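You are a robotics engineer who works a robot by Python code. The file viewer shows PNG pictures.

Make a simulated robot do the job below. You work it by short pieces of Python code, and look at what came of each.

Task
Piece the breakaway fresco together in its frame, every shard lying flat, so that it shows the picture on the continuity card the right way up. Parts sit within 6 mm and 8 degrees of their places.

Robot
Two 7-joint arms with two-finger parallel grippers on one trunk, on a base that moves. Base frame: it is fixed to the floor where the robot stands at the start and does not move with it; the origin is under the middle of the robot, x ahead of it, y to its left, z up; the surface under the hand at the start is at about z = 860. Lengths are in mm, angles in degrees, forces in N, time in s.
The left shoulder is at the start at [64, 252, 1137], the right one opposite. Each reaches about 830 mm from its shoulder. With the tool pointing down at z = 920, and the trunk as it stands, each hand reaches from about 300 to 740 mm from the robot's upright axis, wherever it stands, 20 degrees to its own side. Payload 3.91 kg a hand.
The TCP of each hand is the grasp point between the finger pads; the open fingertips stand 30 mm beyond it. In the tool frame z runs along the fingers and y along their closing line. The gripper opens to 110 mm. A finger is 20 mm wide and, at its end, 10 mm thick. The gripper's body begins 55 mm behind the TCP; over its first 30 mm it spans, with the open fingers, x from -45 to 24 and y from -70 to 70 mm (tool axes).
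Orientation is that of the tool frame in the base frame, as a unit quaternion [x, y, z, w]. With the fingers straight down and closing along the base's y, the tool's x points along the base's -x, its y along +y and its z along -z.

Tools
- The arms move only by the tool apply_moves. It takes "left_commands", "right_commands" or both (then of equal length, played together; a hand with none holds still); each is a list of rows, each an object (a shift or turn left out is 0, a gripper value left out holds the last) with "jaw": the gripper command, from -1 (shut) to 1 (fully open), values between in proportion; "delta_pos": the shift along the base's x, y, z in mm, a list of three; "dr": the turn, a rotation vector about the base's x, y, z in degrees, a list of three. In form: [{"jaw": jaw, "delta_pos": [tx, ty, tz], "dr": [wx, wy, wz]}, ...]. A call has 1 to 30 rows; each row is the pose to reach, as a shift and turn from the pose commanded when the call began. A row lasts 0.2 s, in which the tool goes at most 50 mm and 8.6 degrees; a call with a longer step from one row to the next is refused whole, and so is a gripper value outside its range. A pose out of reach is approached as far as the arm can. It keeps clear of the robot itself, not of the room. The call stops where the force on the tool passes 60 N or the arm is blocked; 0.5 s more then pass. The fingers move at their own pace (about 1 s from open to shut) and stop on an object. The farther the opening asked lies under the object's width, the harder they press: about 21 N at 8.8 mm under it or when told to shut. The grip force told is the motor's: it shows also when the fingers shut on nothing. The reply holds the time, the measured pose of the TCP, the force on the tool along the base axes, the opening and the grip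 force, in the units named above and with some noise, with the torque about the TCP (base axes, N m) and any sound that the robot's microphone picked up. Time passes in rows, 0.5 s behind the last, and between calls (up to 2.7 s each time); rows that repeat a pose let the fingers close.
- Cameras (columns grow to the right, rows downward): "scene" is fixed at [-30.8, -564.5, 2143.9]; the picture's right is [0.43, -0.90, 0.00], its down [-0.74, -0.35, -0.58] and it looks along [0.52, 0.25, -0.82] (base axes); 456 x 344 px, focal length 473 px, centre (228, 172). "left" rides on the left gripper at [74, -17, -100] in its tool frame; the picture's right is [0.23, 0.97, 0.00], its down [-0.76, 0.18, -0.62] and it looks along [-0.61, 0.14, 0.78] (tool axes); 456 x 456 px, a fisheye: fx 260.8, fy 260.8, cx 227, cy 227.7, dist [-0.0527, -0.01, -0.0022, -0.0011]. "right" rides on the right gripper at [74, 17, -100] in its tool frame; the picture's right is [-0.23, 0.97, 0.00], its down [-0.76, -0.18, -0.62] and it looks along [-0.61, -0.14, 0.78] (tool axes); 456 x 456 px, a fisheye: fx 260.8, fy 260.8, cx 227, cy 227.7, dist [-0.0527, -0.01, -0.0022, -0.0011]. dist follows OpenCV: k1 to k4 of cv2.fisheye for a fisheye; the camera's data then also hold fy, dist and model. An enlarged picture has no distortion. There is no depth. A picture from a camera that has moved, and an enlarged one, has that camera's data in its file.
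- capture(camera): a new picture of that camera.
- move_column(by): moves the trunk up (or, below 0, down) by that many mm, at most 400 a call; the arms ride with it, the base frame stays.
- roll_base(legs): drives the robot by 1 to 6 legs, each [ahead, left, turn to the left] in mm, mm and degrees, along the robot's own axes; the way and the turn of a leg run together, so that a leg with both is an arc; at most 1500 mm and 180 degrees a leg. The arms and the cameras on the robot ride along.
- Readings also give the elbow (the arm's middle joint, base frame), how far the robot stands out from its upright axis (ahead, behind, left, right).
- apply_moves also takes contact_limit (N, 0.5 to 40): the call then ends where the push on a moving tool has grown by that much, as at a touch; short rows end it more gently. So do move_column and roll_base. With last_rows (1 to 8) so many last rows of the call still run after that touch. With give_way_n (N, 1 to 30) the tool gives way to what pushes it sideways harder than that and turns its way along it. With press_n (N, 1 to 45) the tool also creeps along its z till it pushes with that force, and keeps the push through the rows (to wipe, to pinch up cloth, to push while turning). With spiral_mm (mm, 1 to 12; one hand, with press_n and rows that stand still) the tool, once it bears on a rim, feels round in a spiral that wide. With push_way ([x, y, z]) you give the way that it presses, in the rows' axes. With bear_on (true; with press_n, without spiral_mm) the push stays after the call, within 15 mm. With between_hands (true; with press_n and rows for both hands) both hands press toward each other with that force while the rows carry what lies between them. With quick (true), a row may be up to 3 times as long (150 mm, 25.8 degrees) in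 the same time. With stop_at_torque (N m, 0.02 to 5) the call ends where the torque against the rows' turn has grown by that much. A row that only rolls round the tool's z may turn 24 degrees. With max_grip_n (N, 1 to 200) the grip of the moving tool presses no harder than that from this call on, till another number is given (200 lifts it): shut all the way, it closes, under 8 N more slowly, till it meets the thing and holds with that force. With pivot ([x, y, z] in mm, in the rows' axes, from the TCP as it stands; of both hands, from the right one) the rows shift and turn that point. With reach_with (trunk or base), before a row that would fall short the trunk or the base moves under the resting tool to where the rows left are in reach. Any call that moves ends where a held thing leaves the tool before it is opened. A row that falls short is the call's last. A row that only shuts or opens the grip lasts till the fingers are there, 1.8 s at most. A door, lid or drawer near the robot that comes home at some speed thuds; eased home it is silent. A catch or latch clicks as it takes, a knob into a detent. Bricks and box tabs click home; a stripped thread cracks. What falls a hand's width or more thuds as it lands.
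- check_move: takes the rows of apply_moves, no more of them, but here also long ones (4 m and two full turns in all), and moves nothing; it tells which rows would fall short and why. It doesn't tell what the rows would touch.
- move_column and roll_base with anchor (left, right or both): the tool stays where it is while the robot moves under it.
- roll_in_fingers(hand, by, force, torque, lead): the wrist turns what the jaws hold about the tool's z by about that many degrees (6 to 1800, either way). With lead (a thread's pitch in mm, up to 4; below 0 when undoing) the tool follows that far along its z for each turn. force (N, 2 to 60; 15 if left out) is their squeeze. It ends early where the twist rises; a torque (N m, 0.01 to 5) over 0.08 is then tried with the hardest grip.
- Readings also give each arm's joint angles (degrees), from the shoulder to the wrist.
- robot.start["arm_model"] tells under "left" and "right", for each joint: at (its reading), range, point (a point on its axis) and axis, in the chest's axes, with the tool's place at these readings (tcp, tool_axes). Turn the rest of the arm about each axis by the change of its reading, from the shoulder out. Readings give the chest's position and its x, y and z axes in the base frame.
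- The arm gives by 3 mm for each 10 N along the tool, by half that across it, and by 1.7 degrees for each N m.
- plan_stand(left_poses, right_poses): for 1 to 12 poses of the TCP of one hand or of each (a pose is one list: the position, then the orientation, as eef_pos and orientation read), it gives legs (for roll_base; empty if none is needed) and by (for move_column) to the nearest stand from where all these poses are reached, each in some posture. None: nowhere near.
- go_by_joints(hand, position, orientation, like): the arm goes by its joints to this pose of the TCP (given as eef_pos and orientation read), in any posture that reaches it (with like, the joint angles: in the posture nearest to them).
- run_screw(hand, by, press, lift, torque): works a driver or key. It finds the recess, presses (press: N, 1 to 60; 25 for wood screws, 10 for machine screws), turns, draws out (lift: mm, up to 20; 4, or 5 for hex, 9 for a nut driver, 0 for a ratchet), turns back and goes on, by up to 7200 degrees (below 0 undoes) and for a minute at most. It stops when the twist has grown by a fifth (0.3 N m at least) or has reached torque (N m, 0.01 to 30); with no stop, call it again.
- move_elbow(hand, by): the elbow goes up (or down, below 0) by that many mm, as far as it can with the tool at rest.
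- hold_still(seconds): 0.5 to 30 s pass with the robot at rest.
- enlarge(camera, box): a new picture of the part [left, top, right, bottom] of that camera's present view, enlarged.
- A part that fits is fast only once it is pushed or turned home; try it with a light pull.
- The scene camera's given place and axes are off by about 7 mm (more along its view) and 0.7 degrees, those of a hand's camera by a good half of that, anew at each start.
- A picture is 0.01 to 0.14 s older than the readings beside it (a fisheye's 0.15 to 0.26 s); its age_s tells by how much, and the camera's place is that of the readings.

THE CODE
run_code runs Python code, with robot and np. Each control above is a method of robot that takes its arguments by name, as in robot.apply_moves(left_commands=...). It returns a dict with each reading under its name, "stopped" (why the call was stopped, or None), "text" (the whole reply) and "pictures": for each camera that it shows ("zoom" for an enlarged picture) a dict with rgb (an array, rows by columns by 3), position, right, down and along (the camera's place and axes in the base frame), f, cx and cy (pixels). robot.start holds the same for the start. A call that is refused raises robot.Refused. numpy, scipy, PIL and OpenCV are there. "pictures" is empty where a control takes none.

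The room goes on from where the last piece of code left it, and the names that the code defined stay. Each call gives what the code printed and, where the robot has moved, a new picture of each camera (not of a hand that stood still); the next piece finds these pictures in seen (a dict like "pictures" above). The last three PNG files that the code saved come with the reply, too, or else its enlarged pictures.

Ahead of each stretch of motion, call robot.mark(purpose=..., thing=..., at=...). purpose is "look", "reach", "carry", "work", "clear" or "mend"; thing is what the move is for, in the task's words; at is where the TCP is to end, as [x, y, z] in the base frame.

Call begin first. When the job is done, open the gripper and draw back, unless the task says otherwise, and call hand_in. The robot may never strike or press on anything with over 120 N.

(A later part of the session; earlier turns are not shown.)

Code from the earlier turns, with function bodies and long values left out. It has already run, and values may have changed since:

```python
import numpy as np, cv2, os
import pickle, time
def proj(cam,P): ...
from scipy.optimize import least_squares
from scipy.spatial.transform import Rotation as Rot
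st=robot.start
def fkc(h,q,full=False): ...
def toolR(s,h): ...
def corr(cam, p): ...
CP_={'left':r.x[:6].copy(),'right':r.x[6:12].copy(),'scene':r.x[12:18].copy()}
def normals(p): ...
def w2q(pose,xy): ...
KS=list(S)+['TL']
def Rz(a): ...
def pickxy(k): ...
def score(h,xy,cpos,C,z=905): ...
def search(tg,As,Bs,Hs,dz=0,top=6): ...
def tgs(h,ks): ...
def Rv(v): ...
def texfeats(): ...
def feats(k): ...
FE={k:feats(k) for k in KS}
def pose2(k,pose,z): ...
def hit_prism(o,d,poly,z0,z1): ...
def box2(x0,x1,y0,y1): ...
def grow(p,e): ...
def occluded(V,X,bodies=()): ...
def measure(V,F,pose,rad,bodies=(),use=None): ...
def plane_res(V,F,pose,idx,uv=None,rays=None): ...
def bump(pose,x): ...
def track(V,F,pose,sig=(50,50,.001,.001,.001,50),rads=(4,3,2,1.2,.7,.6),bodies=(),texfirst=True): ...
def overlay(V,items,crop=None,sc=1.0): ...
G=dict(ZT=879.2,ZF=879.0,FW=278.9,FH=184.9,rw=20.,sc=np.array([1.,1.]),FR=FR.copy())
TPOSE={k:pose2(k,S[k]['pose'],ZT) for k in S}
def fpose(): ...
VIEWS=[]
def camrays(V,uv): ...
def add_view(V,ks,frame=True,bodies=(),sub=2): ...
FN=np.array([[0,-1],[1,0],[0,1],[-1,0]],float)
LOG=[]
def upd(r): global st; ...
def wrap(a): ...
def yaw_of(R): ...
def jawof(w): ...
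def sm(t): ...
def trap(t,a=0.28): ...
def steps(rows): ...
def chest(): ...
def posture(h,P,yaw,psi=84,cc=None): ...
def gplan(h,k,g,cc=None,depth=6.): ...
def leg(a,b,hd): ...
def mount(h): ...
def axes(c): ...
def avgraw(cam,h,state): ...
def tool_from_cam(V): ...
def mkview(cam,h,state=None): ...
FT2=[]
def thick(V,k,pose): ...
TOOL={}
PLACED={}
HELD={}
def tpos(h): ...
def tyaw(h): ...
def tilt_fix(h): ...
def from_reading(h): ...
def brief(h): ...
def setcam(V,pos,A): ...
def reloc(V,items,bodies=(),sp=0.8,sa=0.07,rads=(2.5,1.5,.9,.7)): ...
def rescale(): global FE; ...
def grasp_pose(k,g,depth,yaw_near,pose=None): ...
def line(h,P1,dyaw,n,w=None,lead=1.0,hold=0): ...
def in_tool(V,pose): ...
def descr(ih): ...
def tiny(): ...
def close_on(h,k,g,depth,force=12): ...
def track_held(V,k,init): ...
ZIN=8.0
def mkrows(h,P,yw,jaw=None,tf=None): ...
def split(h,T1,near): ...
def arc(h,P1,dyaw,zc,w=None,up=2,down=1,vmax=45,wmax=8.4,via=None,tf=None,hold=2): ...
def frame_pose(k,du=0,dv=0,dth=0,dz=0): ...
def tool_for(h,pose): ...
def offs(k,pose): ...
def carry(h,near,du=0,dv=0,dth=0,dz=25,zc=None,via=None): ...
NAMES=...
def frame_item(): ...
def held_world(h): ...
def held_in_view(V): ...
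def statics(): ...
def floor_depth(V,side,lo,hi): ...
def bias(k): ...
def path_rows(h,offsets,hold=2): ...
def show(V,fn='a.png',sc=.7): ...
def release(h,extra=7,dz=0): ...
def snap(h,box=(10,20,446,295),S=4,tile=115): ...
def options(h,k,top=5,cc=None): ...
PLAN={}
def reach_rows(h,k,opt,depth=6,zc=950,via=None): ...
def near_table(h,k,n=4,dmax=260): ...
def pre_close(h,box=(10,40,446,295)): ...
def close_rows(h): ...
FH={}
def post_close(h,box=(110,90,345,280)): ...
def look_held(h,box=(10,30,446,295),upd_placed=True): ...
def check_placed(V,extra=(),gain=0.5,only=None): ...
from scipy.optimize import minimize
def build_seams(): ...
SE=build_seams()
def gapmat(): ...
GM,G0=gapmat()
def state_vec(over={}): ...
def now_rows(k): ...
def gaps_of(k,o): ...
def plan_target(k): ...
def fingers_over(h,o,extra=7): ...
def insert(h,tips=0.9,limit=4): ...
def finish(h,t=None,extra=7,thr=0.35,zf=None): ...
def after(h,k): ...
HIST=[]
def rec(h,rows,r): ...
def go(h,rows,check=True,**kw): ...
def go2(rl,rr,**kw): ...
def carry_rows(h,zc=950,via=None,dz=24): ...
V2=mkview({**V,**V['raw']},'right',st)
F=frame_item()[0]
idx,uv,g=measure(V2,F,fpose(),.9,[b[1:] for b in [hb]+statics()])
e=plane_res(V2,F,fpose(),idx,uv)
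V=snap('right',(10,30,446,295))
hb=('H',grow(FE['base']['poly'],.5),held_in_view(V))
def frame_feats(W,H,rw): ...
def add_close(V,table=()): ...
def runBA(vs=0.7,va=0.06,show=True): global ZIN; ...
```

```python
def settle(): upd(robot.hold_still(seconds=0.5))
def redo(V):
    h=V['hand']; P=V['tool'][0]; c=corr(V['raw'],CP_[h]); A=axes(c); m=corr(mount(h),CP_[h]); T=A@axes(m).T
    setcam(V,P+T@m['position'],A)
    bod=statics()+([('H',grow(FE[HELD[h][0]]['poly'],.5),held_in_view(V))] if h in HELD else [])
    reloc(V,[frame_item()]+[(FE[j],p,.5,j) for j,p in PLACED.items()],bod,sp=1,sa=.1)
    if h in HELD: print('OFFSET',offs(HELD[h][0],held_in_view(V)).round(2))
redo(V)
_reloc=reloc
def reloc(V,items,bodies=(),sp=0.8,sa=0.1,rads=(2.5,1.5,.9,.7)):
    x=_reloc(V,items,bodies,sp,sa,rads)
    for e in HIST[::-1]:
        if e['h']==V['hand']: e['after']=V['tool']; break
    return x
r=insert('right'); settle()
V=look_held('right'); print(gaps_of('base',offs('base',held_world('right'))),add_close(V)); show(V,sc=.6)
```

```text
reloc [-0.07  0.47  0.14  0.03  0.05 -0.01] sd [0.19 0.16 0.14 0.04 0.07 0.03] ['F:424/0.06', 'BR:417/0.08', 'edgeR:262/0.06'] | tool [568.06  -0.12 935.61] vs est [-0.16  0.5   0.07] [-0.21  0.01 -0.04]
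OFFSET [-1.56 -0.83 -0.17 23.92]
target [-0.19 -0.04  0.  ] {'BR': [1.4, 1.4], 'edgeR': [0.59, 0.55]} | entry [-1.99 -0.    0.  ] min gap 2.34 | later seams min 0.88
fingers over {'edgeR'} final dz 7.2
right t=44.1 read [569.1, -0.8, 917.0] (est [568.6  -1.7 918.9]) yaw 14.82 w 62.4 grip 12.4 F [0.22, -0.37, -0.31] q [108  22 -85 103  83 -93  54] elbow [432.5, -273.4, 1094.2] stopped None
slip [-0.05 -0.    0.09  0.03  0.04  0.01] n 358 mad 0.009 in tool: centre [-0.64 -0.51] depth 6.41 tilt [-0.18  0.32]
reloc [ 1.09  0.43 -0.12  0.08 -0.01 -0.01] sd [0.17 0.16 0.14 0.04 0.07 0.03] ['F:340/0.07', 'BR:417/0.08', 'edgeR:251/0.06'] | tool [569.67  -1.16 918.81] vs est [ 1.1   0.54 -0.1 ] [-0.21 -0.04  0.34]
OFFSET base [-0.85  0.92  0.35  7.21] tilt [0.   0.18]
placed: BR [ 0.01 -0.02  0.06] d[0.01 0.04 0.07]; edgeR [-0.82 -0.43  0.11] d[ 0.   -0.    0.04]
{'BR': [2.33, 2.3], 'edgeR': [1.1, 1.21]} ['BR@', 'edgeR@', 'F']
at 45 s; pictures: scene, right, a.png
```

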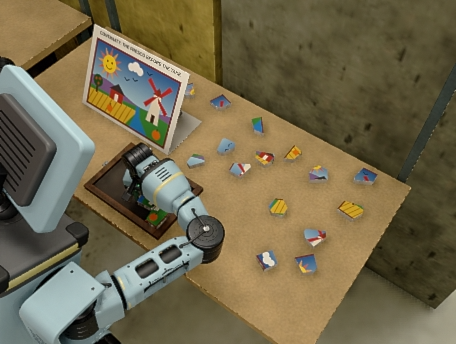

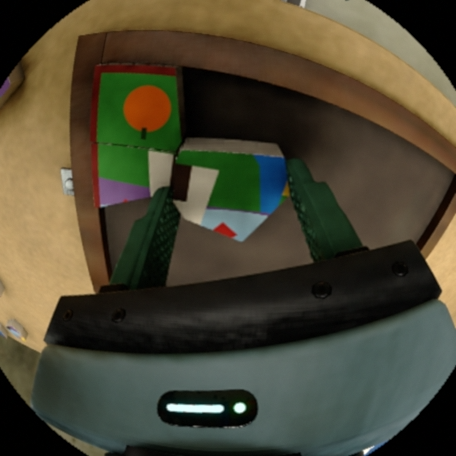

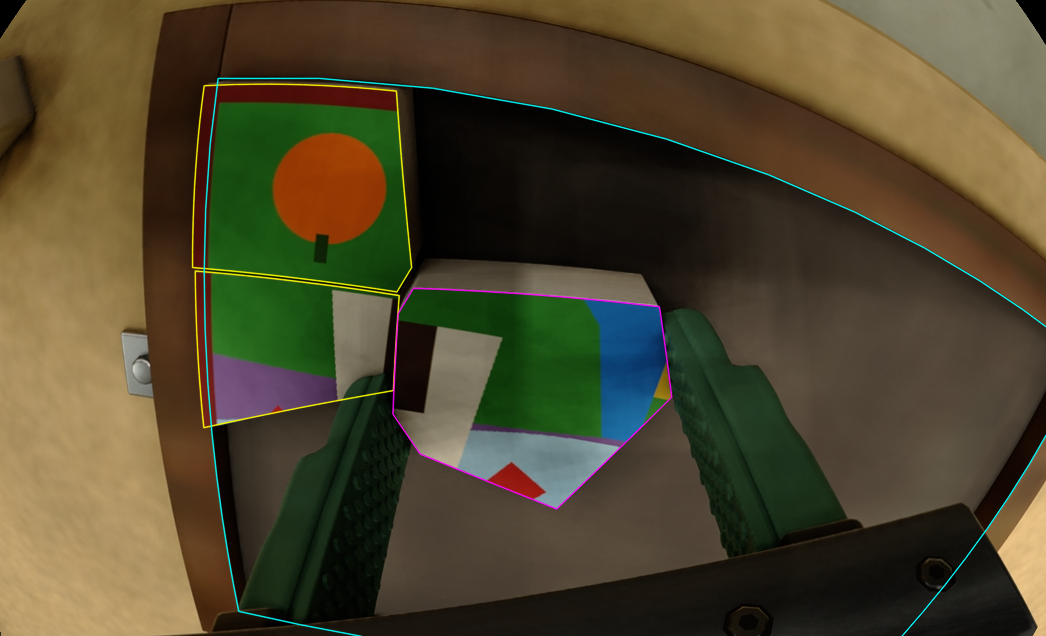

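```python
def trim(h,t,gain=.4,zf=None,hold=2):
    k=HELD[h][0]; o=offs(k,held_world(h)); zf=o[3] if zf is None else zf
    P,T=tool_for(h,frame_pose(k,*t,zf)); P0_,T0_=TOOL[h]; rv=Rot.from_matrix(T@T0_.T).as_rotvec(degrees=True)*gain; d=(P-P0_)*[gain,gain,1]
    print('cmd',d.round(2),rv.round(2)); return [dict(delta_pos=d.round(2).tolist(),dr=rv.round(3).tolist()) for _ in range(1+hold)]
r=go('right',trim('right',PLAN['right']['t'],.4)); settle()
V=look_held('right'); print(gaps_of('base',offs('base',held_world('right'))))
def jac(h,q,cc):
    P,T,pts,axs=fkc(h,q,True); C=cc[1]; J=np.vstack([np.cross(axs,P-pts).T*np.pi/180,axs.T]); return np.vstack([C@J[:3],C@J[3:]])
def analyse(e):
    h=e['h']; J=jac(h,e['q1'],e['cc']); row=e['rows'][-1]
    err=np.r_[e['after'][0]-e['before'][0]-row['delta_pos'],Rot.from_matrix(e['after'][1]@(Rv(row['dr'])@e['before'][1]).T).as_rotvec(degrees=True)]
    nv=np.linalg.svd(J)[2][-1]; nv*=np.sign(nv[4])
    print(h,'cmd',np.round(row['delta_pos'],1),np.round(row['dr'],2),'err',err.round(2),'\n   dq read',(e['q1']-e['q0']).round(1),'\n   dq err ',(np.linalg.pinv(J)@err).round(2),'null',nv.round(2))
for e in HIST:
    if e['after'] is not None: analyse(e)
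tiny()
```

```text
cmd [-0.43 -0.21  0.  ] [ 0.07 -0.   -0.14]
right t=45.3 read [569.4, -1.3, 918.1] (est [569.2  -1.4 918.8]) yaw 14.93 w 62.4 grip 12.2 F [-0.36, -0.13, -0.31] q [108  22 -85 103  83 -93  54] elbow [432.8, -276.3, 1091.8] stopped None
slip [ 0.01  0.01 -0.    0.02 -0.01  0.  ] n 358 mad 0.010 in tool: centre [-0.66 -0.5 ] depth 6.40 tilt [-0.17  0.31]
reloc [-0.4  -0.18 -0.11  0.02  0.02 -0.04] sd [0.17 0.16 0.15 0.05 0.07 0.03] ['F:345/0.07', 'BR:417/0.08', 'edgeR:250/0.08'] | tool [568.81  -1.58 918.68] vs est [-0.42 -0.21 -0.13] [-0.08  0.05  0.13]
OFFSET base [-0.28  0.15  0.34  7.08] tilt [0.05 0.16]
placed: BR [ 0.02 -0.    0.09] d[0.01 0.04 0.06]; edgeR [-0.84 -0.44  0.12] d[-0.05 -0.03  0.02]
{'BR': [1.52, 1.49], 'edgeR': [0.56, 0.66]}
right cmd [  0.5  -1.6 -16.7] [0.21 0.01 0.18] err [ 1.1   0.54 -0.1  -0.21 -0.04  0.34] 
   dq read [-1.6  0.1 -0.9 -0.6 -1.8  1.3 -1.1] 
   dq err  [ 0.09 -0.26 -0.11 -0.32 -0.07 -0.09 -0.39] null [ 0.5   0.04 -0.6  -0.    0.37  0.5   0.06]
right cmd [-0.4 -0.2  0. ] [ 0.07 -0.   -0.14] err [-0.42 -0.21 -0.13 -0.08  0.05  0.13] 
   dq read [ 0.   0.2  0.   0.2 -0.1  0.   0.1] 
   dq err  [ 0.01  0.02 -0.04  0.06  0.02 -0.06 -0.08] null [ 0.5   0.04 -0.6  -0.    0.37  0.5   0.06]
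at 46 s; pictures: scene, n.png
```

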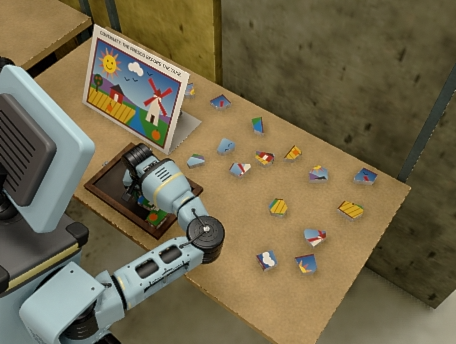

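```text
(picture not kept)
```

```python
from scipy.optimize import linprog
import random
def order_lp(order,fixed,gmin=0.3,cap=2.3,maxoff=3.0,only=None):
    # fixed: dict name->offset (u,v,deg); order: shards still to come
    n=len(order); pos={k:i for i,k in enumerate(order)}; NV=6*n+n+1+3*n  # final, entry, c_j, cmin, |final|
    A=[];b=[]
    for r,(a,bb,nn,e,g) in enumerate(SE):
        names=[a]+([bb] if bb else []); fr=[j for j in names if j in pos]
        if not fr: continue
        g0=g+sum(GM[r,3*KS.index(j):3*KS.index(j)+3]@fixed[j][:3] for j in names if j not in pos)
        co={j:GM[r,3*KS.index(j):3*KS.index(j)+3] for j in fr}; last=max(fr,key=pos.get)
        row=np.zeros(NV)
        for j in fr: row[3*pos[j]:3*pos[j]+3]=-co[j]
        A.append(row); b.append(g0-gmin)
        row=np.zeros(NV)
        for j in fr:
            o=3*n if j==last else 0; row[o+3*pos[j]:o+3*pos[j]+3]=-co[j]
        row[6*n+pos[last]]=1; A.append(row); b.append(g0)
    for i in range(n):
        row=np.zeros(NV); row[7*n]=1; row[6*n+i]=-1; A.append(row); b.append(0)
        for d in range(3):
            for s in (1,-1):
                row=np.zeros(NV); row[3*i+d]=s; row[7*n+1+3*i+d]=-1; A.append(row); b.append(0)
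                row=np.zeros(NV); row[3*i+d]=s; row[3*n+3*i+d]=-s; A.append(row); b.append(4 if d<2 else .3)
    c=np.zeros(NV); c[6*n:7*n]=-1; c[7*n]=-4; c[7*n+1:]=np.tile([.06,.06,.25],n)
    bd=[(-maxoff,maxoff),(-maxoff,maxoff),(-1,1)]*n+[(-7,7),(-7,7),(-1,1)]*n+[(None,cap)]*(n+1)+[(0,None)]*(3*n)
    s=linprog(c,A_ub=np.array(A),b_ub=b,bounds=bd,method='highs')
    if s.x is None: return None
    return dict(val=-s.fun,final=dict(zip(order,s.x[:3*n].reshape(n,3))),entry=dict(zip(order,s.x[3*n:6*n].reshape(n,3))),c=dict(zip(order,s.x[6*n:7*n])),cmin=s.x[7*n])
fixed={k:offs(k,p) for k,p in PLACED.items()}
ph=[['base'],['tree','sunT','cloud'],['river','field','bladeR','mill','hill','pump','BL','house','birds','roof','bird1'],['sunL','TR'],['TL']]
def anneal(ph,fixed,iters=900,seed=0):
    random.seed(seed); cur=[list(p) for p in ph]; cv=order_lp(sum(cur,[]),fixed)['val']; best=(cv,[list(p) for p in cur])
    for it in range(iters):
        nw=[list(p) for p in cur]; p=random.choices(nw,[len(p)**2-len(p) for p in nw])[0]; p.insert(random.randrange(len(p)),p.pop(random.randrange(len(p))))
        r=order_lp(sum(nw,[]),fixed)
        if r and r['val']>cv+0.25*(1-it/iters)*np.log(random.random()): cur,cv=nw,r['val']
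        if cv>best[0]: best=(cv,[list(p) for p in cur])
    return best
t0=time.time()
for seed in (0,1):
    v,o=anneal(ph,fixed,700,seed); r=order_lp(sum(o,[]),fixed); print(round(v,2),time.time()-t0)
    for k in sum(o,[]): print('  %-7s c %.2f final %s entry %s'%(k,r['c'][k],r['final'][k].round(1),r['entry'][k].round(1)))
tiny()
```

```text
40.96 6.853135824203491
  base    c 2.30 final [-1.5  1.1 -0. ] entry [-2.3  5.1  0.1]
  tree    c 2.30 final [-0.6  0.7 -0. ] entry [ 3.4 -3.3  0.3]
  sunT    c 2.30 final [ 0.5 -0.  -0. ] entry [-3.5 -1.5  0.3]
  cloud   c 2.30 final [-0.3 -0.  -0. ] entry [ 3.7 -1.5  0.3]
  BL      c 2.15 final [-0.6 -0.2 -0. ] entry [ 3.4  1.3 -0. ]
  river   c 1.66 final [-0. -0. -0.] entry [-0.7  0.8 -0. ]
  bladeR  c 2.30 final [ 0.6 -0.8 -0. ] entry [-1.4  2.7 -0. ]
  pump    c 2.30 final [-1.7 -0.6 -0. ] entry [2.3 3.4 0.3]
  roof    c 2.30 final [ 1.1 -0.  -0. ] entry [ 5.1 -1.8 -0. ]
  birds   c 2.30 final [-0.   0.6 -0. ] entry [ 4. -2. -0.]
  bird1   c 2.30 final [-1.1  0.6 -0. ] entry [ 2.9 -1.6  0.3]
  mill    c 1.71 final [-0.9 -0.  -0. ] entry [ 0.6  1.  -0. ]
  hill    c 2.30 final [-0.6  1.  -0. ] entry [-4.6 -2.9 -0. ]
  field   c 1.69 final [ 0.2 -0.3 -0. ] entry [-1.9  0.8 -0. ]
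  house   c 1.35 final [-0. -0. -0.] entry [-0.2 -0.7 -0. ]
  TR      c 1.35 final [-0. -0. -0.] entry [-0.4 -0.4 -0. ]
  sunL    c 2.30 final [-0.6 -0.2 -0. ] entry [ 1.4  3.8 -0. ]
  TL      c 1.35 final [-0. -0. -0.] entry [ 0.4 -0.4 -0. ]
42.19 13.836338520050049
  base    c 2.30 final [-0.3  1.  -0. ] entry [-2.3  5.   0.1]
  sunT    c 2.30 final [ 0.7  0.6 -0. ] entry [-3.3 -1.4 -0. ]
  cloud   c 2.30 final [-0.2  0.6 -0. ] entry [ 3.8 -1.5  0.3]
  tree    c 2.30 final [-0.6  0.4 -0. ] entry [ 3.4 -3.6  0.3]
  BL      c 2.04 final [-0.4  0.7 -0. ] entry [ 3.6  1.1 -0. ]
  pump    c 2.30 final [-1.8 -0.6 -0. ] entry [2.2 3.4 0.3]
  river   c 1.53 final [-0. -0. -0.] entry [-0.5  0.6 -0. ]
  field   c 2.30 final [ 1. -0. -0.] entry [-3.  4. -0.]
  house   c 2.30 final [-0.  -1.8 -0. ] entry [ 0.8  2.2 -0. ]
  roof    c 2.21 final [ 0.7 -1.6 -0. ] entry [ 0.8 -0.4 -0. ]
  hill    c 2.30 final [-0.1 -0.7 -0. ] entry [-0.5  3.3 -0. ]
  birds   c 1.59 final [-0.8 -0.  -0. ] entry [ 0.6  0.  -0. ]
  bird1   c 2.30 final [-1.1  0.6 -0. ] entry [ 2.9 -1.6  0.3]
  mill    c 2.26 final [-1.7  0.4 -0. ] entry [ 2.3  1.3 -0. ]
  bladeR  c 1.64 final [-0. -1. -0.] entry [-0.7  2.2 -0. ]
  TR      c 1.53 final [-0. -0. -0.] entry [-0.6 -0.6 -0. ]
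  sunL    c 2.30 final [-0.6 -0.5 -0. ] entry [ 1.4  3.5 -0. ]
  TL      c 1.53 final [-0. -0. -0.] entry [ 0.6 -0.6 -0. ]
at 46 s; pictures: n.png
```

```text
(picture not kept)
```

```python
ORDER=['base','sunT','cloud','tree','BL','pump','river','field','house','roof','hill','birds','bird1','mill','bladeR','TR','sunL','TL']
def finish(h,t=None,extra=7,thr=0.45,zf=None,gain=.75):
    k=HELD[h][0]; p=PLAN[h]; t=p['t'] if t is None else np.array(t,float); o=offs(k,held_world(h)); zf=p['zf'] if zf is None else zf
    w=jawof(st[h+'_width']+extra); d=t-o[:3]
    if np.hypot(d[0],d[1])+abs(d[2])*.4>thr or o[3]-zf>1.0:
        rows=trim(h,t,gain,zf,hold=2); o=np.r_[t,zf]
    else: rows=[]
    last=dict(rows[-1]) if rows else dict(delta_pos=[0,0,0],dr=[0,0,0])
    robot.mark(purpose='carry' if rows else 'clear',thing=NAMES[k],at=(tpos(h)+last['delta_pos']).round(1).tolist())
    rows+=[dict(last,jaw=w)]*3
    r=go(h,rows,check=False); PLACED[k]=frame_pose(k,*o[:3]); del HELD[h]
    return after(h,k)
V=finish('right',t=(-0.3,1.0,0.1)); print(add_close(V)); show(V,sc=.6); analyse(HIST[-1])
```

```text
cmd [ 0.61 -0.16  0.14] [ 0.12 -0.03 -0.18]
right t=47.3 read [570.1, -1.2, 918.9] (est [569.4  -1.7 918.8]) yaw 14.37 w 69.7 grip 0.1 F [0.26, 0.12, -0.2] q [108  23 -84 103  83 -93  54] elbow [431.4, -278.8, 1089.5] stopped None
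reloc [ 0.05  0.02  0.31  0.03  0.04 -0.02] sd [0.17 0.16 0.14 0.04 0.07 0.03] ['F:343/0.07', 'BR:417/0.08', 'edgeR:259/0.11'] | tool [569.42  -1.7  919.09] vs est [-0.    0.04  0.27] [ 0.52 -0.25 -0.34]
RESTS base [-1.15  0.56 -0.72] mad 0.058 | free fit dz -0.00 tilt [ 0.3  -0.16]
placed: BR [ 0.02 -0.01  0.08] d[-0.01 -0.02 -0.02]; edgeR [-0.81 -0.38  0.14] d[0.07 0.12 0.04]; base [-1.15  0.56 -0.72] d[-0. -0. -0.]
{'BR': [2.53, 2.62], 'edgeR': [1.75, 1.36]}
['BR@', 'edgeR@', 'base@', 'F']
right cmd [ 0.6 -0.2  0.1] [ 0.12 -0.04 -0.18] err [-0.    0.04  0.27  0.52 -0.25 -0.34] 
   dq read [-0.2  0.3  0.3  0.2 -0.1  0.4  0.3] 
   dq err  [-0.15  0.31  0.2   0.32 -0.12  0.41  0.31] null [ 0.5   0.04 -0.6  -0.    0.36  0.5   0.06]
at 47 s; pictures: scene, right, a.png
```

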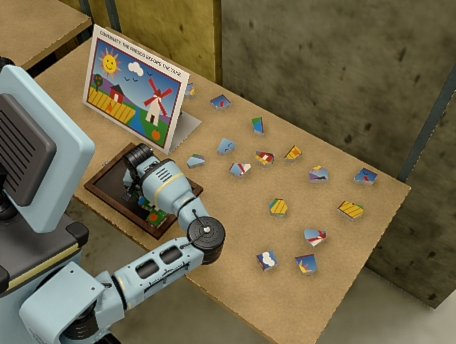

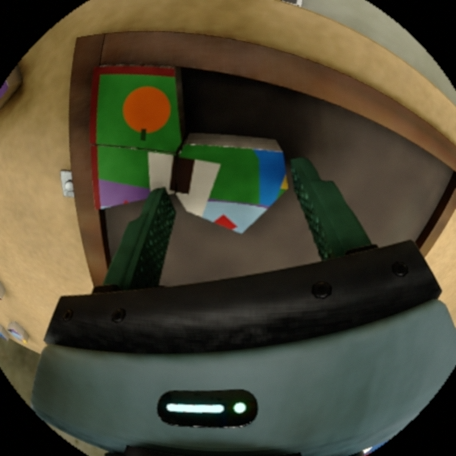

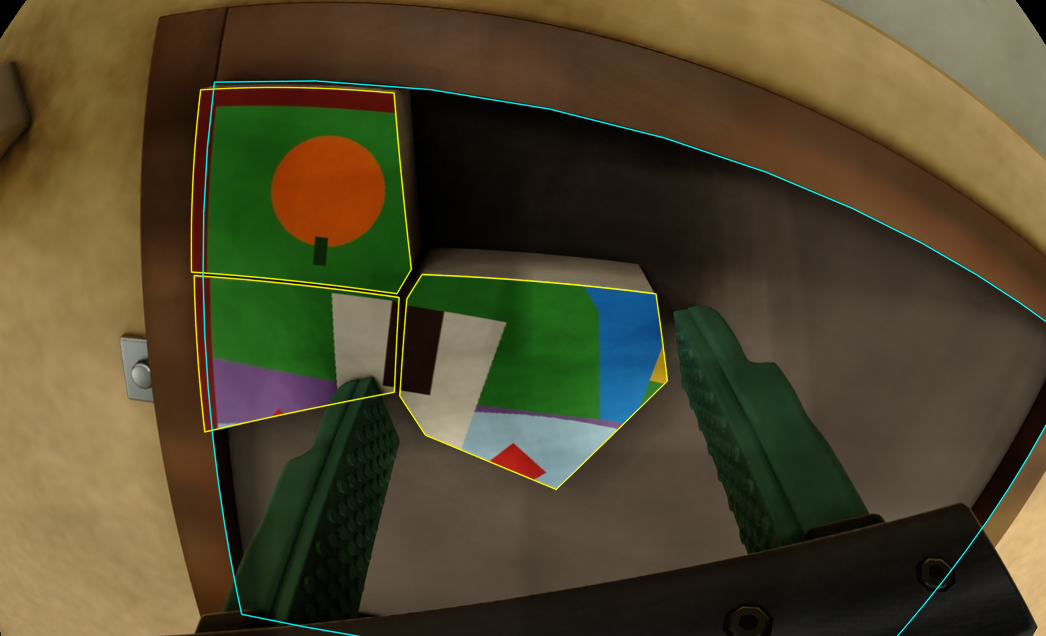

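```python
def replan(show=True):
    rest=[k for k in ORDER if k not in PLACED]; r=order_lp(rest,{k:offs(k,p) for k,p in PLACED.items()},gmin=0.35,cap=2.0)
    if r is None: r=order_lp(rest,{k:offs(k,p) for k,p in PLACED.items()},gmin=0.0,cap=2.0)
    if show: print('room',' '.join('%s %.1f'%(k,r['c'][k]) for k in rest))
    return r
def plan_target(k):
    r=replan(); t=r['final'][k]; i=3*KS.index(k); now=now_rows(k); gn=(G0+GM@state_vec({k:t}))[now]; Mk=GM[now][:,i:i+3]
    e=minimize(lambda d:np.exp(-(gn+Mk@d)/.35).sum()+.004*(d[0]**2+d[1]**2)+.1*d[2]**2,np.zeros(3)).x if now.any() else np.zeros(3)
    print('target',t.round(2),gaps_of(k,t),'| entry',(t+e).round(2),'min gap %.2f'%((gn+Mk@e).min() if now.any() else 9))
    return t,t+e
x=runBA(); redo(V)
replan(); op=options('right','sunT')
```

```text
left [-5.47 -0.62 -3.92  0.34  0.17 -0.28] [0.19 0.19 0.56 0.05 0.05 0.05] was [-5.46 -0.61 -3.99  0.34  0.16 -0.27]
right [-0.71  0.96  5.67  0.02 -0.34  0.37] [0.14 0.14 0.5  0.03 0.04 0.04] was [-0.67  0.94  5.65  0.02 -0.35  0.36]
scene [  2.59  -3.27 -10.62  -0.01  -0.03   0.31] [0.9  0.63 0.74 0.02 0.04 0.04] was [  2.44  -3.44 -10.69  -0.01  -0.02   0.32]
ZT ZF FW FH ZIN sc FR [ 879.54   878.957  280.156  185.183    8.261    1.       1.    -101.154  611.306   46.916    0.955    0.477   -0.208    0.019    0.095    0.254] 
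 sd [0.516 0.522 0.153 0.089 0.177 0.    0.    0.045 0.321 0.256 0.008 0.193 0.027 0.037 0.035 0.055]
view noise [[ 0.12 -1.64  0.23  0.03  0.   -0.  ]
 [-0.1  -0.43 -0.99  0.   -0.04  0.01]
 [ 0.02  0.73 -0.09  0.02  0.   -0.01]
 [ 0.04  1.   -0.29 -0.01  0.03  0.03]
 [-0.11 -0.03 -0.26  0.02  0.    0.01]]
worst [(0.109, 2, 'hill'), (0.109, 2, 'mill'), (0.109, 3, 'hill'), (0.121, 2, 'birds'), (0.148, 4, 'F')]
{'BR': [0.03, 0.02, 0.06], 'edgeR': [-0.79, -0.29, 0.15], 'base': [-1.17, 0.64, -0.74]}
reloc [-0.01  0.05 -0.07  0.01  0.03 -0.02] sd [0.17 0.12 0.12 0.04 0.07 0.03] ['F:343/0.05', 'BR:417/0.09', 'edgeR:258/0.08', 'base:484/0.06'] | tool [569.36  -1.66 918.99] vs est [-0.06  0.04 -0.11] [-0.02 -0.    0.  ]
room sunT 2.0 cloud 2.0 tree 2.0 BL 2.0 pump 2.0 river 1.3 field 1.7 house 2.0 roof 2.0 hill 2.0 birds 1.5 bird1 2.0 mill 2.0 bladeR 2.0 TR 1.6 sunL 2.0 TL 1.4
0 c3.9 dir 131 w68 al0 mg5.3 off6 [] yaw -12 d -48 q7 54->-2->112
1 c3.9 dir 131 w68 al0 mg5.3 off6 [] yaw -12 d -48 q7 54->-2->112
2 c5.7 dir 131 w68 al0 mg3.8 off6 [] yaw -12 d -48 q7 54->-2->111
3 c7.0 dir 90 w55 al0 mg5.5 off10 [] yaw 127 d -48 q7 54->-146->-26
4 c7.2 dir 90 w55 al0 mg5.5 off10 [] yaw -53 d -48 q7 54->34->154
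at 47 s; pictures: none, as the robot has not moved
```

```python
def post_close(h):
    k=PLAN[h]['k']; V=snap(h,(10,30,446,295)); ks=near_table(h,k)
    r=track(V,FE[k],TPOSE[k],sig=(8,8,1.,.15,.15,10),rads=(4,3,2,1.2,.7,.6,.6))
    z1=r['x'][2]; bod=[(j,FE[j]['poly'],TPOSE[j]) for j in ks]+statics()+[(k,grow(FE[k]['poly'],.5),r['pose'])]
    setcam(V,V['position']-[0,0,z1*.7],axes(V)); p0=V['position'].copy()
    x=reloc(V,[(FE[j],TPOSE[j],.3,j) for j in ks]+[frame_item()]+[(FE[j],p,.3,j) for j,p in PLACED.items()],bod,sp=0.6,sa=.07)
    init=(r['pose'][0],np.r_[(r['pose'][1]+V['position']-p0)[:2],G['ZT']])
    r=track(V,FE[k],init,sig=(8,8,.25,.15,.15,10),rads=(2,1.2,.7,.6,.6))
    ih=in_tool(V,r['pose']); HELD[h]=(k,ih); TOOL[h]=(V['tool'][0]-[0,0,r['x'][2]],V['tool'][1]); F=FE[k]; i=r['idx']; ty=F['ty'][i]
    print('held',k,'z',round(z1,2),r['x'][2:5].round(2),'moved',(r['pose'][1]-TPOSE[k][1])[:2].round(2),round(wrap(yaw_of(r['pose'][0])-yaw_of(TPOSE[k][0])),2),'n',r['n'],'mad %.3f inl %.2f'%(r['mad'],r['inl']),descr(ih),'w',st[h+'_width'],'of',round(PLAN[h]['g']['w'],1))
    print('   outline',{int(t):float(np.median(r['res'][ty==t]).round(2)) for t in np.unique(ty)})
    o=(V['position']-r['pose'][1])@r['pose'][0]
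    keep=(np.abs(r['res'])<.45)&((ty==0)|(((o[:2]-F['p'][i])*F['n'][i]).sum(1)>15))
    FH[h]=dict(p=(F['p'][i]+F['n'][i]*r['res'][:,None])[keep],n=F['n'][i][keep],d=F['d'][i][keep],ty=ty[keep])
    ok=r['inl']>.85 and abs(st[h+'_width']-PLAN[h]['g']['w'])<1.6 and 3.8<30-ih[1][2]<7.4
    if not ok: show(V); raise RuntimeError('check the grip')
    return V
def pick(h,k,opt,depth=None,zc=950,via=None):
    depth=depth or (5.2 if opt[3] else 6.2)
    rows,A=reach_rows(h,k,opt,depth,zc,via); rows=rows[:-1]
    robot.mark(purpose='reach',thing=NAMES[k],at=A.round(1).tolist())
    r=go(h,rows)
    if r['stopped']: raise RuntimeError('stopped')
    go(h,[dict(jaw=-1.,delta_pos=[0,0,0],dr=[0,0,0])]*4,check=False,max_grip_n=12)
    return post_close(h)
def to_hover(h,**kw):
    r=go(h,carry_rows(h,**kw)); settle(); V=look_held(h); return V
V=pick('right','sunT',op[0])
V=to_hover('right'); print(add_close(V)); show(V,sc=.6)
```

```text
rows 22 [44.9  2.3] turn -27
right t=51.7 read [583.1, -519.3, 903.4] (est [ 582.9 -519.2  903.3]) yaw -12.40 w 81.7 grip 0.1 F [0.1, 0.5, 0.7] q [106  56 -78  53  83 -89  -2] elbow [295.2, -414.5, 1104.4] stopped None
right t=53.3 read [583.1, -519.3, 903.4] (est [ 582.9 -519.2  903.3]) yaw -12.40 w 67.8 grip 12.3 F [0.08, 0.09, 0.01] q [106  56 -78  53  83 -89  -2] elbow [293.7, -414.8, 1105.5] stopped None
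reloc [-0.41  0.18 -0.27 -0.    0.01  0.01] sd [0.21 0.28 0.37 0.07 0.07 0.07] ['cloud:319/0.04'] | tool [ 582.47 -519.05  902.62] vs est [-0.43  0.18 -0.71] [0.09 0.31 0.03]
held sunT z 0.61 [-0.08  0.07 -0.02] moved [ 0.15 -0.08] 0.14 n 455 mad 0.050 inl 1.00 in tool: centre [-4.34 -4.37] depth 6.87 tilt [ 0.35 -0.14] w 67.8 of 67.9
   outline {0: 0.01, 1: 0.07, 2: 0.01, 3: 0.05, 5: -0.01}
room sunT 2.0 cloud 2.0 tree 2.0 BL 2.0 pump 2.0 river 1.3 field 1.7 house 2.0 roof 2.0 hill 2.0 birds 1.5 bird1 2.0 mill 2.0 bladeR 2.0 TR 1.6 sunL 2.0 TL 1.4
target [ 0.58  0.55 -0.  ] {'wall+0+1': [0.35, 0.35]} | entry [ 0.58 -1.2   0.  ] min gap 2.10
rows 26 [42.8  3.3] turn -48.1
right t=58.6 read [686.1, 88.8, 936.0] (est [687.   88.6 935. ]) yaw -60.41 w 67.8 grip 11.8 F [-0.39, 0.01, -0.98] q [111  -4 -83  60  82 -94 112] elbow [472.2, -132.6, 1110.6] stopped None
slip [ 0.02 -0.07 -0.05  0.05  0.02  0.01] n 332 mad 0.007 in tool: centre [-4.41 -4.38] depth 6.82 tilt [ 0.3  -0.15]
reloc [-0.24 -0.3   0.03 -0.11 -0.   -0.04] sd [0.19 0.14 0.09 0.03 0.05 0.02] ['F:412/0.08', 'BR:417/0.14', 'edgeR:117/0.19', 'base:483/0.06'] | tool [686.76  88.15 935.1 ] vs est [-0.28 -0.5   0.15] [-0.2  -0.1   0.13]
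OFFSET sunT [ 1.25 -1.29  0.13 24.12] tilt [-0.08  0.15]
placed: BR [-0.    0.03  0.01] d[-0.16  0.04 -0.29]; base [-1.18  0.64 -0.73] d[-0.04  0.    0.04]
['BR@', 'base@', 'F']
at 59 s; pictures: scene, right, a.png
```

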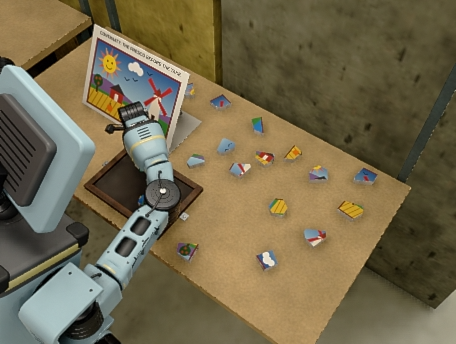

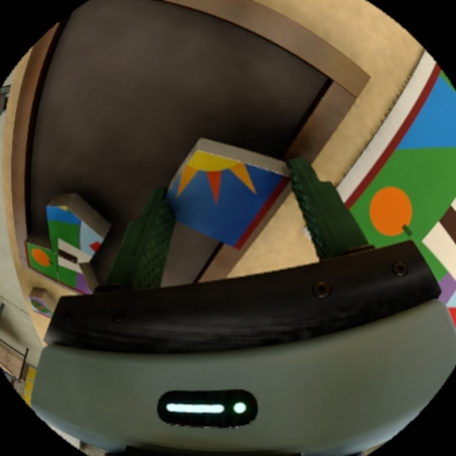

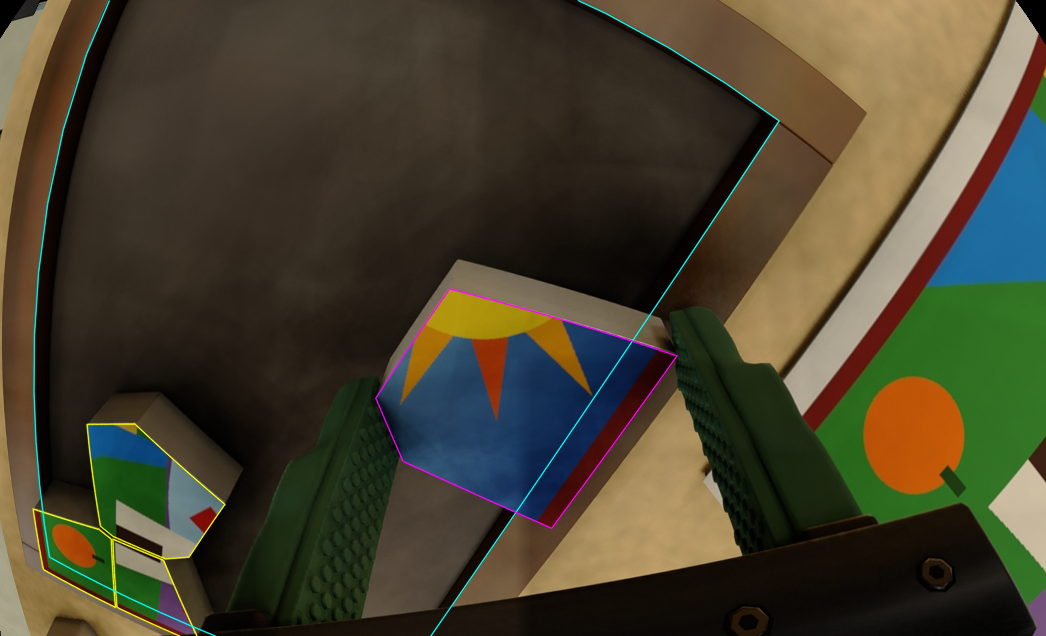

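```python
def insert(h,tips=0.9,limit=4,tgt=None):
    k=HELD[h][0]; t,e=tgt or plan_target(k); hit=set(fingers_over(h,t)+fingers_over(h,e)); depth=30-HELD[h][1][1][2]
    zf=depth+tips if hit else max(0.3,depth-6.7); PLAN[h].update(t=t,e=e,zf=zf,hit=hit); print('fingers over',hit,'final dz %.1f'%zf)
    z0=offs(k,held_world(h))[3]
    seq=[(0,max(22.5,z0-1.2)),(0,21),(0,19.3),(0,17.3)]
    rest=[(0,.76),(0,.5),(.35,.26),(.8,.08),(1,0)] if not hit else [(0,.68),(.3,.34),(.8,.1),(1,0)]
    seq+=[(f,zf+(17.3-zf)*s) for f,s in rest]
    r=go(h,path_rows(h,[(*(e+(t-e)*f),z) for f,z in seq]),contact_limit=limit); settle()
    V=look_held(h); print(gaps_of(k,offs(k,held_world(h)))); analyse(HIST[-1]); return V
V=insert('right'); show(V,sc=.5)
```

```text
room sunT 2.0 cloud 2.0 tree 2.0 BL 2.0 pump 2.0 river 1.3 field 1.7 house 2.0 roof 2.0 hill 2.0 birds 1.5 bird1 2.0 mill 2.0 bladeR 2.0 TR 1.6 sunL 2.0 TL 1.4
target [ 0.58  0.55 -0.  ] {'wall+0+1': [0.35, 0.35]} | entry [ 0.58 -1.2   0.  ] min gap 2.10
fingers over set() final dz 0.3
right t=61.5 read [688.5, 88.3, 910.7] (est [688.7  88.4 911.3]) yaw -60.41 w 67.8 grip 12.2 F [-0.58, 0.54, -0.5] q [109  -4 -84  58  80 -92 111] elbow [472.8, -129.0, 1096.7] stopped None
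slip [-0.02 -0.    0.    0.02 -0.01 -0.  ] n 332 mad 0.009 in tool: centre [-4.4  -4.41] depth 6.82 tilt [ 0.28 -0.17]
reloc [ 0.11  0.14 -0.3  -0.04 -0.03  0.01] sd [0.19 0.14 0.09 0.04 0.05 0.03] ['F:203/0.05', 'BR:354/0.14', 'edgeR:68/0.17', 'base:416/0.05'] | tool [688.9   88.48 911.05] vs est [ 0.17  0.09 -0.25] [-0.09  0.03  0.1 ]
OFFSET sunT [0.5  0.68 0.09 0.07] tilt [0.02 0.06]
placed: BR [-0.01  0.01 -0.07] d[-0.04 -0.06 -0.44]; base [-1.2   0.64 -0.73] d[-0.04  0.01 -0.02]
{'wall+0+1': [0.18, 0.27]}
right cmd [  2.    0.2 -23.8] [ 0.15  0.08 -0.13] err [ 0.17  0.09 -0.25 -0.09  0.03  0.1 ] 
   dq read [-2.2 -0.5 -0.8 -1.4 -1.6  1.9 -0.8] 
   dq err  [ 0.01 -0.11 -0.05 -0.18 -0.01 -0.03 -0.16] null [ 0.33  0.04 -0.61 -0.    0.62  0.36  0.06]
at 62 s; pictures: scene, right, a.png
```

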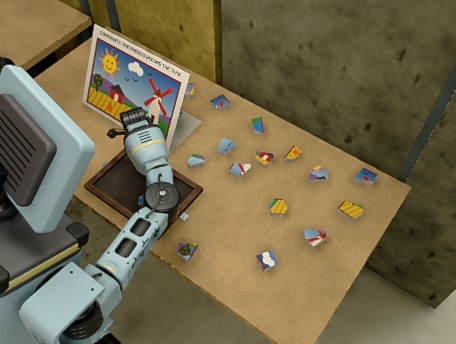

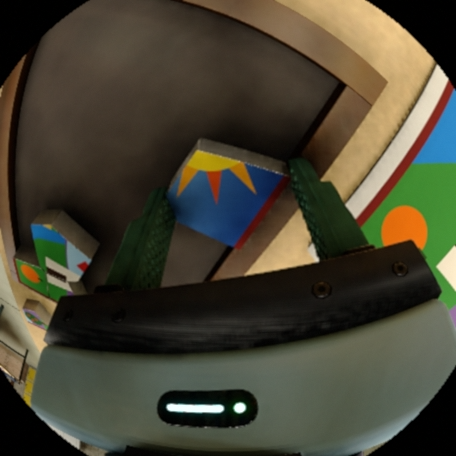

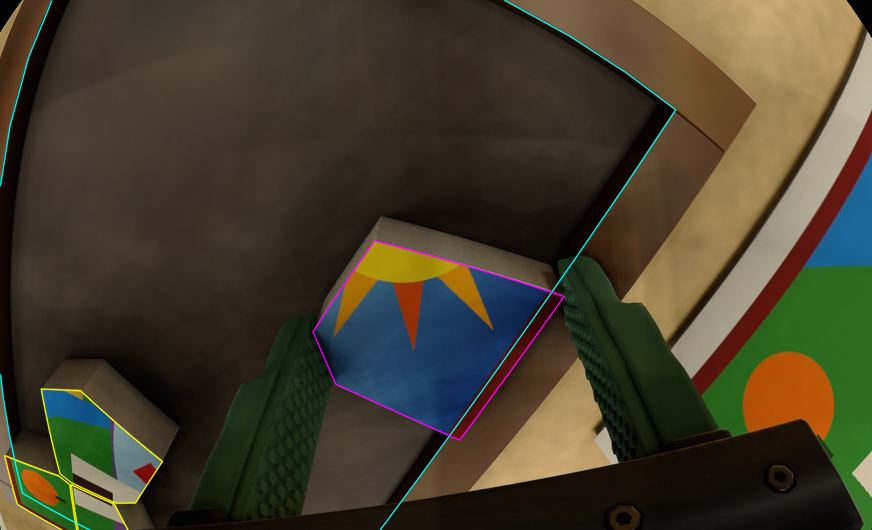

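```python
def finish(h,t=None,extra=7,thr=0.6,zf=None,gain=.75,soft=3):
    k=HELD[h][0]; p=PLAN[h]; t=p['t'] if t is None else np.array(t,float); o=offs(k,held_world(h)); zf=p['zf'] if zf is None else zf
    w=jawof(st[h+'_width']+extra); d=t-o[:3]; kw={}
    if np.hypot(d[0],d[1])+abs(d[2])*.4>thr or o[3]-zf>1.0:
        rows=trim(h,t,gain,zf,hold=2); o=np.r_[o[:3]+d*gain,zf]; pur='carry'
    else: rows=[]; pur='clear'
    last=dict(rows[-1]) if rows else dict(delta_pos=[0,0,0],dr=[0,0,0])
    if p['hit'] and soft:
        kw['max_grip_n']=soft
        if not rows: rows=[dict(last,jaw=-1.)]*2
    robot.mark(purpose=pur,thing=NAMES[k],at=(tpos(h)+last['delta_pos']).round(1).tolist())
    rows+=[dict(last,jaw=w)]*3
    r=go(h,rows,check=False,**kw); PLACED[k]=frame_pose(k,*o[:3]); del HELD[h]; print('expected',o[:3].round(2))
    return after(h,k)
V=finish('right'); print(add_close(V))
op=options('right','cloud',8)
tiny()
```

```text
right t=63.0 read [688.6, 88.2, 910.8] (est [688.9  88.5 911. ]) yaw -60.41 w 74.5 grip 0.0 F [-0.01, 0.01, -0.06] q [109  -4 -84  58  80 -92 111] elbow [472.8, -129.0, 1096.7] stopped None
expected [0.5  0.68 0.09]
reloc [ 0.03 -0.09 -0.06 -0.03 -0.03 -0.  ] sd [0.19 0.13 0.09 0.03 0.05 0.03] ['F:204/0.05', 'BR:355/0.12', 'edgeR:53/0.16', 'base:394/0.06'] | tool [688.98  88.32 911.04] vs est [ 0.08 -0.15 -0.01] [-0.    0.   -0.02]
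RESTS sunT [ 0.37  0.58 -0.04] mad 0.061 | free fit dz -0.22 tilt [-0.04  0.12]
placed: BR [-0.01  0.01 -0.11] d[-0.01 -0.04 -0.24]; base [-1.21  0.65 -0.73] d[-0.05  0.01 -0.  ]; sunT [ 0.37  0.58 -0.04] d[-0. -0.  0.]
{'wall+0+1': [0.34, 0.3]}
['BR@', 'base@', 'sunT@', 'F']
0 c10.4 dir 90 w52 al0 mg6.3 off18 [] yaw -126 d 205 q7 111->136->-26
1 c10.4 dir 90 w52 al0 mg8.7 off18 [] yaw -126 d 205 q7 111->137->-26
2 c12.9 dir 78 w52 al0 mg4.1 off20 [] yaw -138 d 205 q7 111->149->-15
3 c13.4 dir 90 w52 al0 mg8.7 off18 [] yaw 54 d -155 q7 111->-43->154
4 c13.4 dir 90 w52 al0 mg6.3 off18 [] yaw 54 d -155 q7 111->-44->154
5 c14.3 dir 176 w47 al5 mg2.3 off0 ['sunT'] yaw -39 d 205 q7 111->47->-112
6 c14.4 dir 171 w47 al5 mg2.3 off0 ['sunT'] yaw -44 d 205 q7 111->52->-107
7 c15.5 dir 90 w48 al12 mg0.9 off0 [] yaw -126 d 205 q7 111->134->-27
at 63 s; pictures: scene, right, n.png
```

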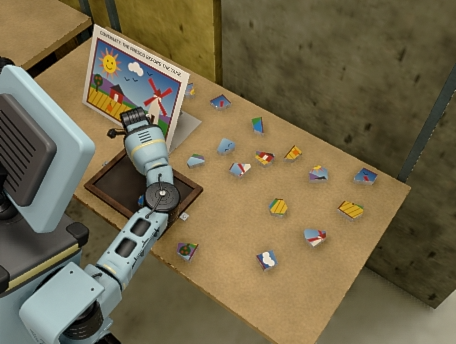

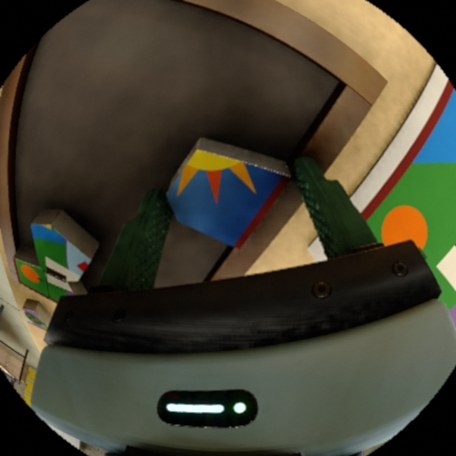

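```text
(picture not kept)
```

```python
V=pick('right','cloud',op[3])
V=to_hover('right'); print(add_close(V)); show(V,sc=.5)
```

```text
rows 25 [37.   8.4] turn 115
right t=68.0 read [559.2, -401.7, 903.0] (est [ 560.1 -401.7  903.3]) yaw 53.90 w 65.4 grip 0.1 F [-0.5, 0.2, -0.4] q [105  64 -82  87  85 -88 -42] elbow [251.7, -429.7, 1108.2] stopped None
right t=69.8 read [559.3, -401.7, 903.0] (est [ 560.1 -401.7  903.3]) yaw 53.85 w 51.3 grip 12.1 F [-0.07, 0.19, 0.12] q [105  64 -82  86  85 -88 -43] elbow [248.8, -432.1, 1106.1] stopped None
reloc [-0.45 -0.65 -0.09 -0.02  0.01 -0.03] sd [0.43 0.3  0.36 0.07 0.06 0.07] ['mill:294/0.06'] | tool [ 559.61 -402.38  902.74] vs est [-0.44 -0.71 -0.6 ] [-0.17 -0.06 -0.35]
held cloud z 0.7 [ 0.09 -0.01  0.02] moved [ 0.25 -0.19] -0.21 n 329 mad 0.039 inl 1.00 in tool: centre [17.58  2.32] depth 6.87 tilt [ 0.05 -0.17] w 51.3 of 51.9
   outline {0: 0.0, 1: 0.13, 2: -0.13, 3: 0.06, 4: -0.01}
room cloud 2.0 tree 2.0 BL 2.0 pump 2.0 river 1.3 field 1.7 house 2.0 roof 2.0 hill 2.0 birds 1.5 bird1 2.0 mill 2.0 bladeR 2.0 TR 1.7 sunL 2.0 TL 1.3
target [-0.3   0.55 -0.  ] {'wall+0+1': [0.35, 0.35], 'sunT': [0.54, 0.57]} | entry [ 1.19 -1.22 -0.  ] min gap 2.12
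rows 30 [25.  9.] turn -155.2
right t=75.9 read [670.8, 16.0, 935.3] (est [670.9  14.5 934.9]) yaw -101.28 w 51.3 grip 11.8 F [0.45, 0.35, -0.82] q [110  10 -82  74  82 -94 154] elbow [461.6, -210.2, 1104.7] stopped None
slip [-0.01 -0.06 -0.06  0.09  0.03 -0.02] n 248 mad 0.006 in tool: centre [17.52  2.32] depth 6.81 tilt [-0.03 -0.12]
reloc [ 0.3   0.97  1.16  0.01 -0.02  0.02] sd [0.13 0.16 0.13 0.05 0.04 0.03] ['F:232/0.10', 'base:167/0.09', 'sunT:408/0.06', 'birds:20/0.36', 'hill:267/0.07'] | tool [671.23  15.48 936.07] vs est [0.36 0.97 1.14] [ 0.22 -0.4   0.16]
OFFSET cloud [ 0.11 -0.96  0.14 25.19] tilt [-0.36 -0.31]
placed: base [-1.25  0.68 -0.73] d[-0.12  0.12 -0.  ]; sunT [ 0.4   0.59 -0.04] d[ 0.06  0.02 -0.02]
['base@', 'sunT@', 'F']
at 76 s; pictures: scene, right, a.png
```

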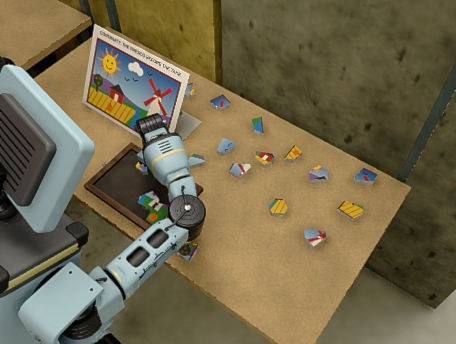

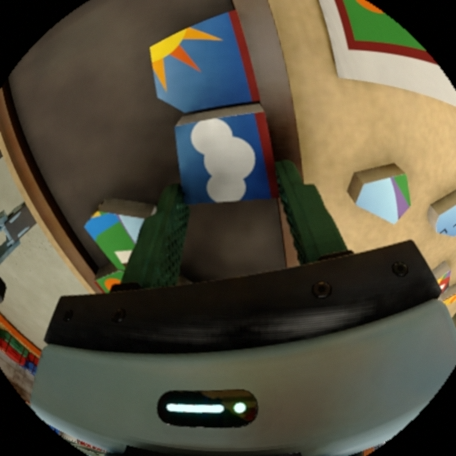

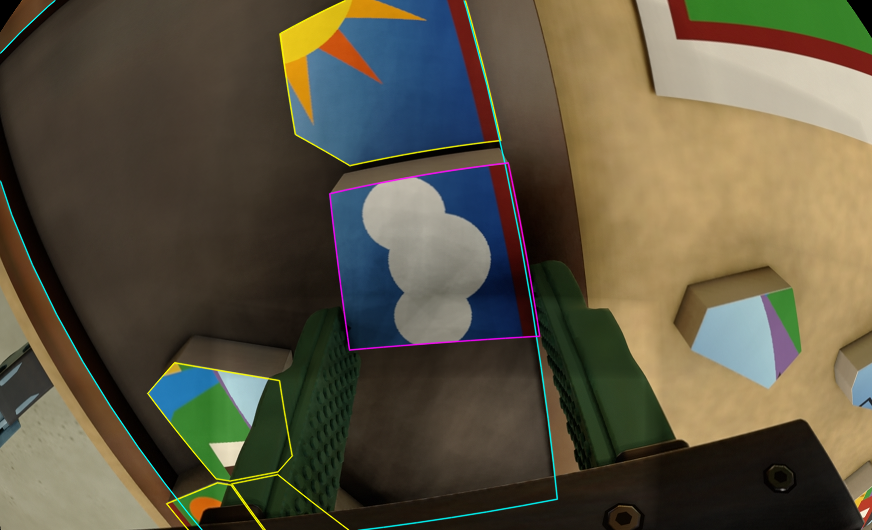

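```python
V=insert('right'); show(V,sc=.4)
```

```text
room cloud 2.0 tree 2.0 BL 2.0 pump 2.0 river 1.3 field 1.7 house 2.0 roof 2.0 hill 2.0 birds 1.5 bird1 2.0 mill 2.0 bladeR 2.0 TR 1.7 sunL 2.0 TL 1.4
target [-0.31  0.55 -0.  ] {'wall+0+1': [0.35, 0.35], 'sunT': [0.5, 0.53]} | entry [ 1.22 -1.22 -0.  ] min gap 2.12
fingers over set() final dz 0.3
right t=78.8 read [673.6, 14.8, 910.7] (est [672.9  15.7 911.3]) yaw -101.20 w 51.3 grip 12.5 F [-2.47, 0.45, -0.16] q [108   9 -83  72  81 -93 153] elbow [461.9, -206.1, 1092.4] stopped None
slip [-0.02  0.03  0.02 -0.09 -0.02  0.01] n 248 mad 0.005 in tool: centre [17.54  2.3 ] depth 6.84 tilt [ 0.06 -0.16]
reloc [-0.05 -0.25  0.43  0.   -0.09  0.03] sd [0.12 0.17 0.16 0.07 0.05 0.04] ['F:164/0.16', 'base:158/0.06', 'sunT:348/0.05', 'hill:196/0.05'] | tool [673.05  15.46 911.69] vs est [ 0.15 -0.26  0.38] [0.01 0.31 0.11]
OFFSET cloud [-0.08  0.57  0.13  0.68] tilt [0.29 0.08]
placed: base [-1.28  0.73 -0.73] d[-0.07  0.13  0.  ]; sunT [ 0.41  0.6  -0.06] d[ 0.03  0.03 -0.02]
{'wall+0+1': [0.27, 0.38], 'sunT': [0.65, 0.79]}
right cmd [  1.7   0.2 -24.8] [-0.31  0.36 -0.14] err [ 0.15 -0.26  0.38  0.01  0.31  0.11] 
   dq read [-2.1 -0.7 -0.9 -1.8 -1.4  1.4 -1. ] 
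   dq err  [ 0.04 -0.12  0.05 -0.36  0.24 -0.21 -0.35] null [ 0.39  0.05 -0.62 -0.    0.54  0.41  0.07]
at 79 s; pictures: scene, right, a.png
```

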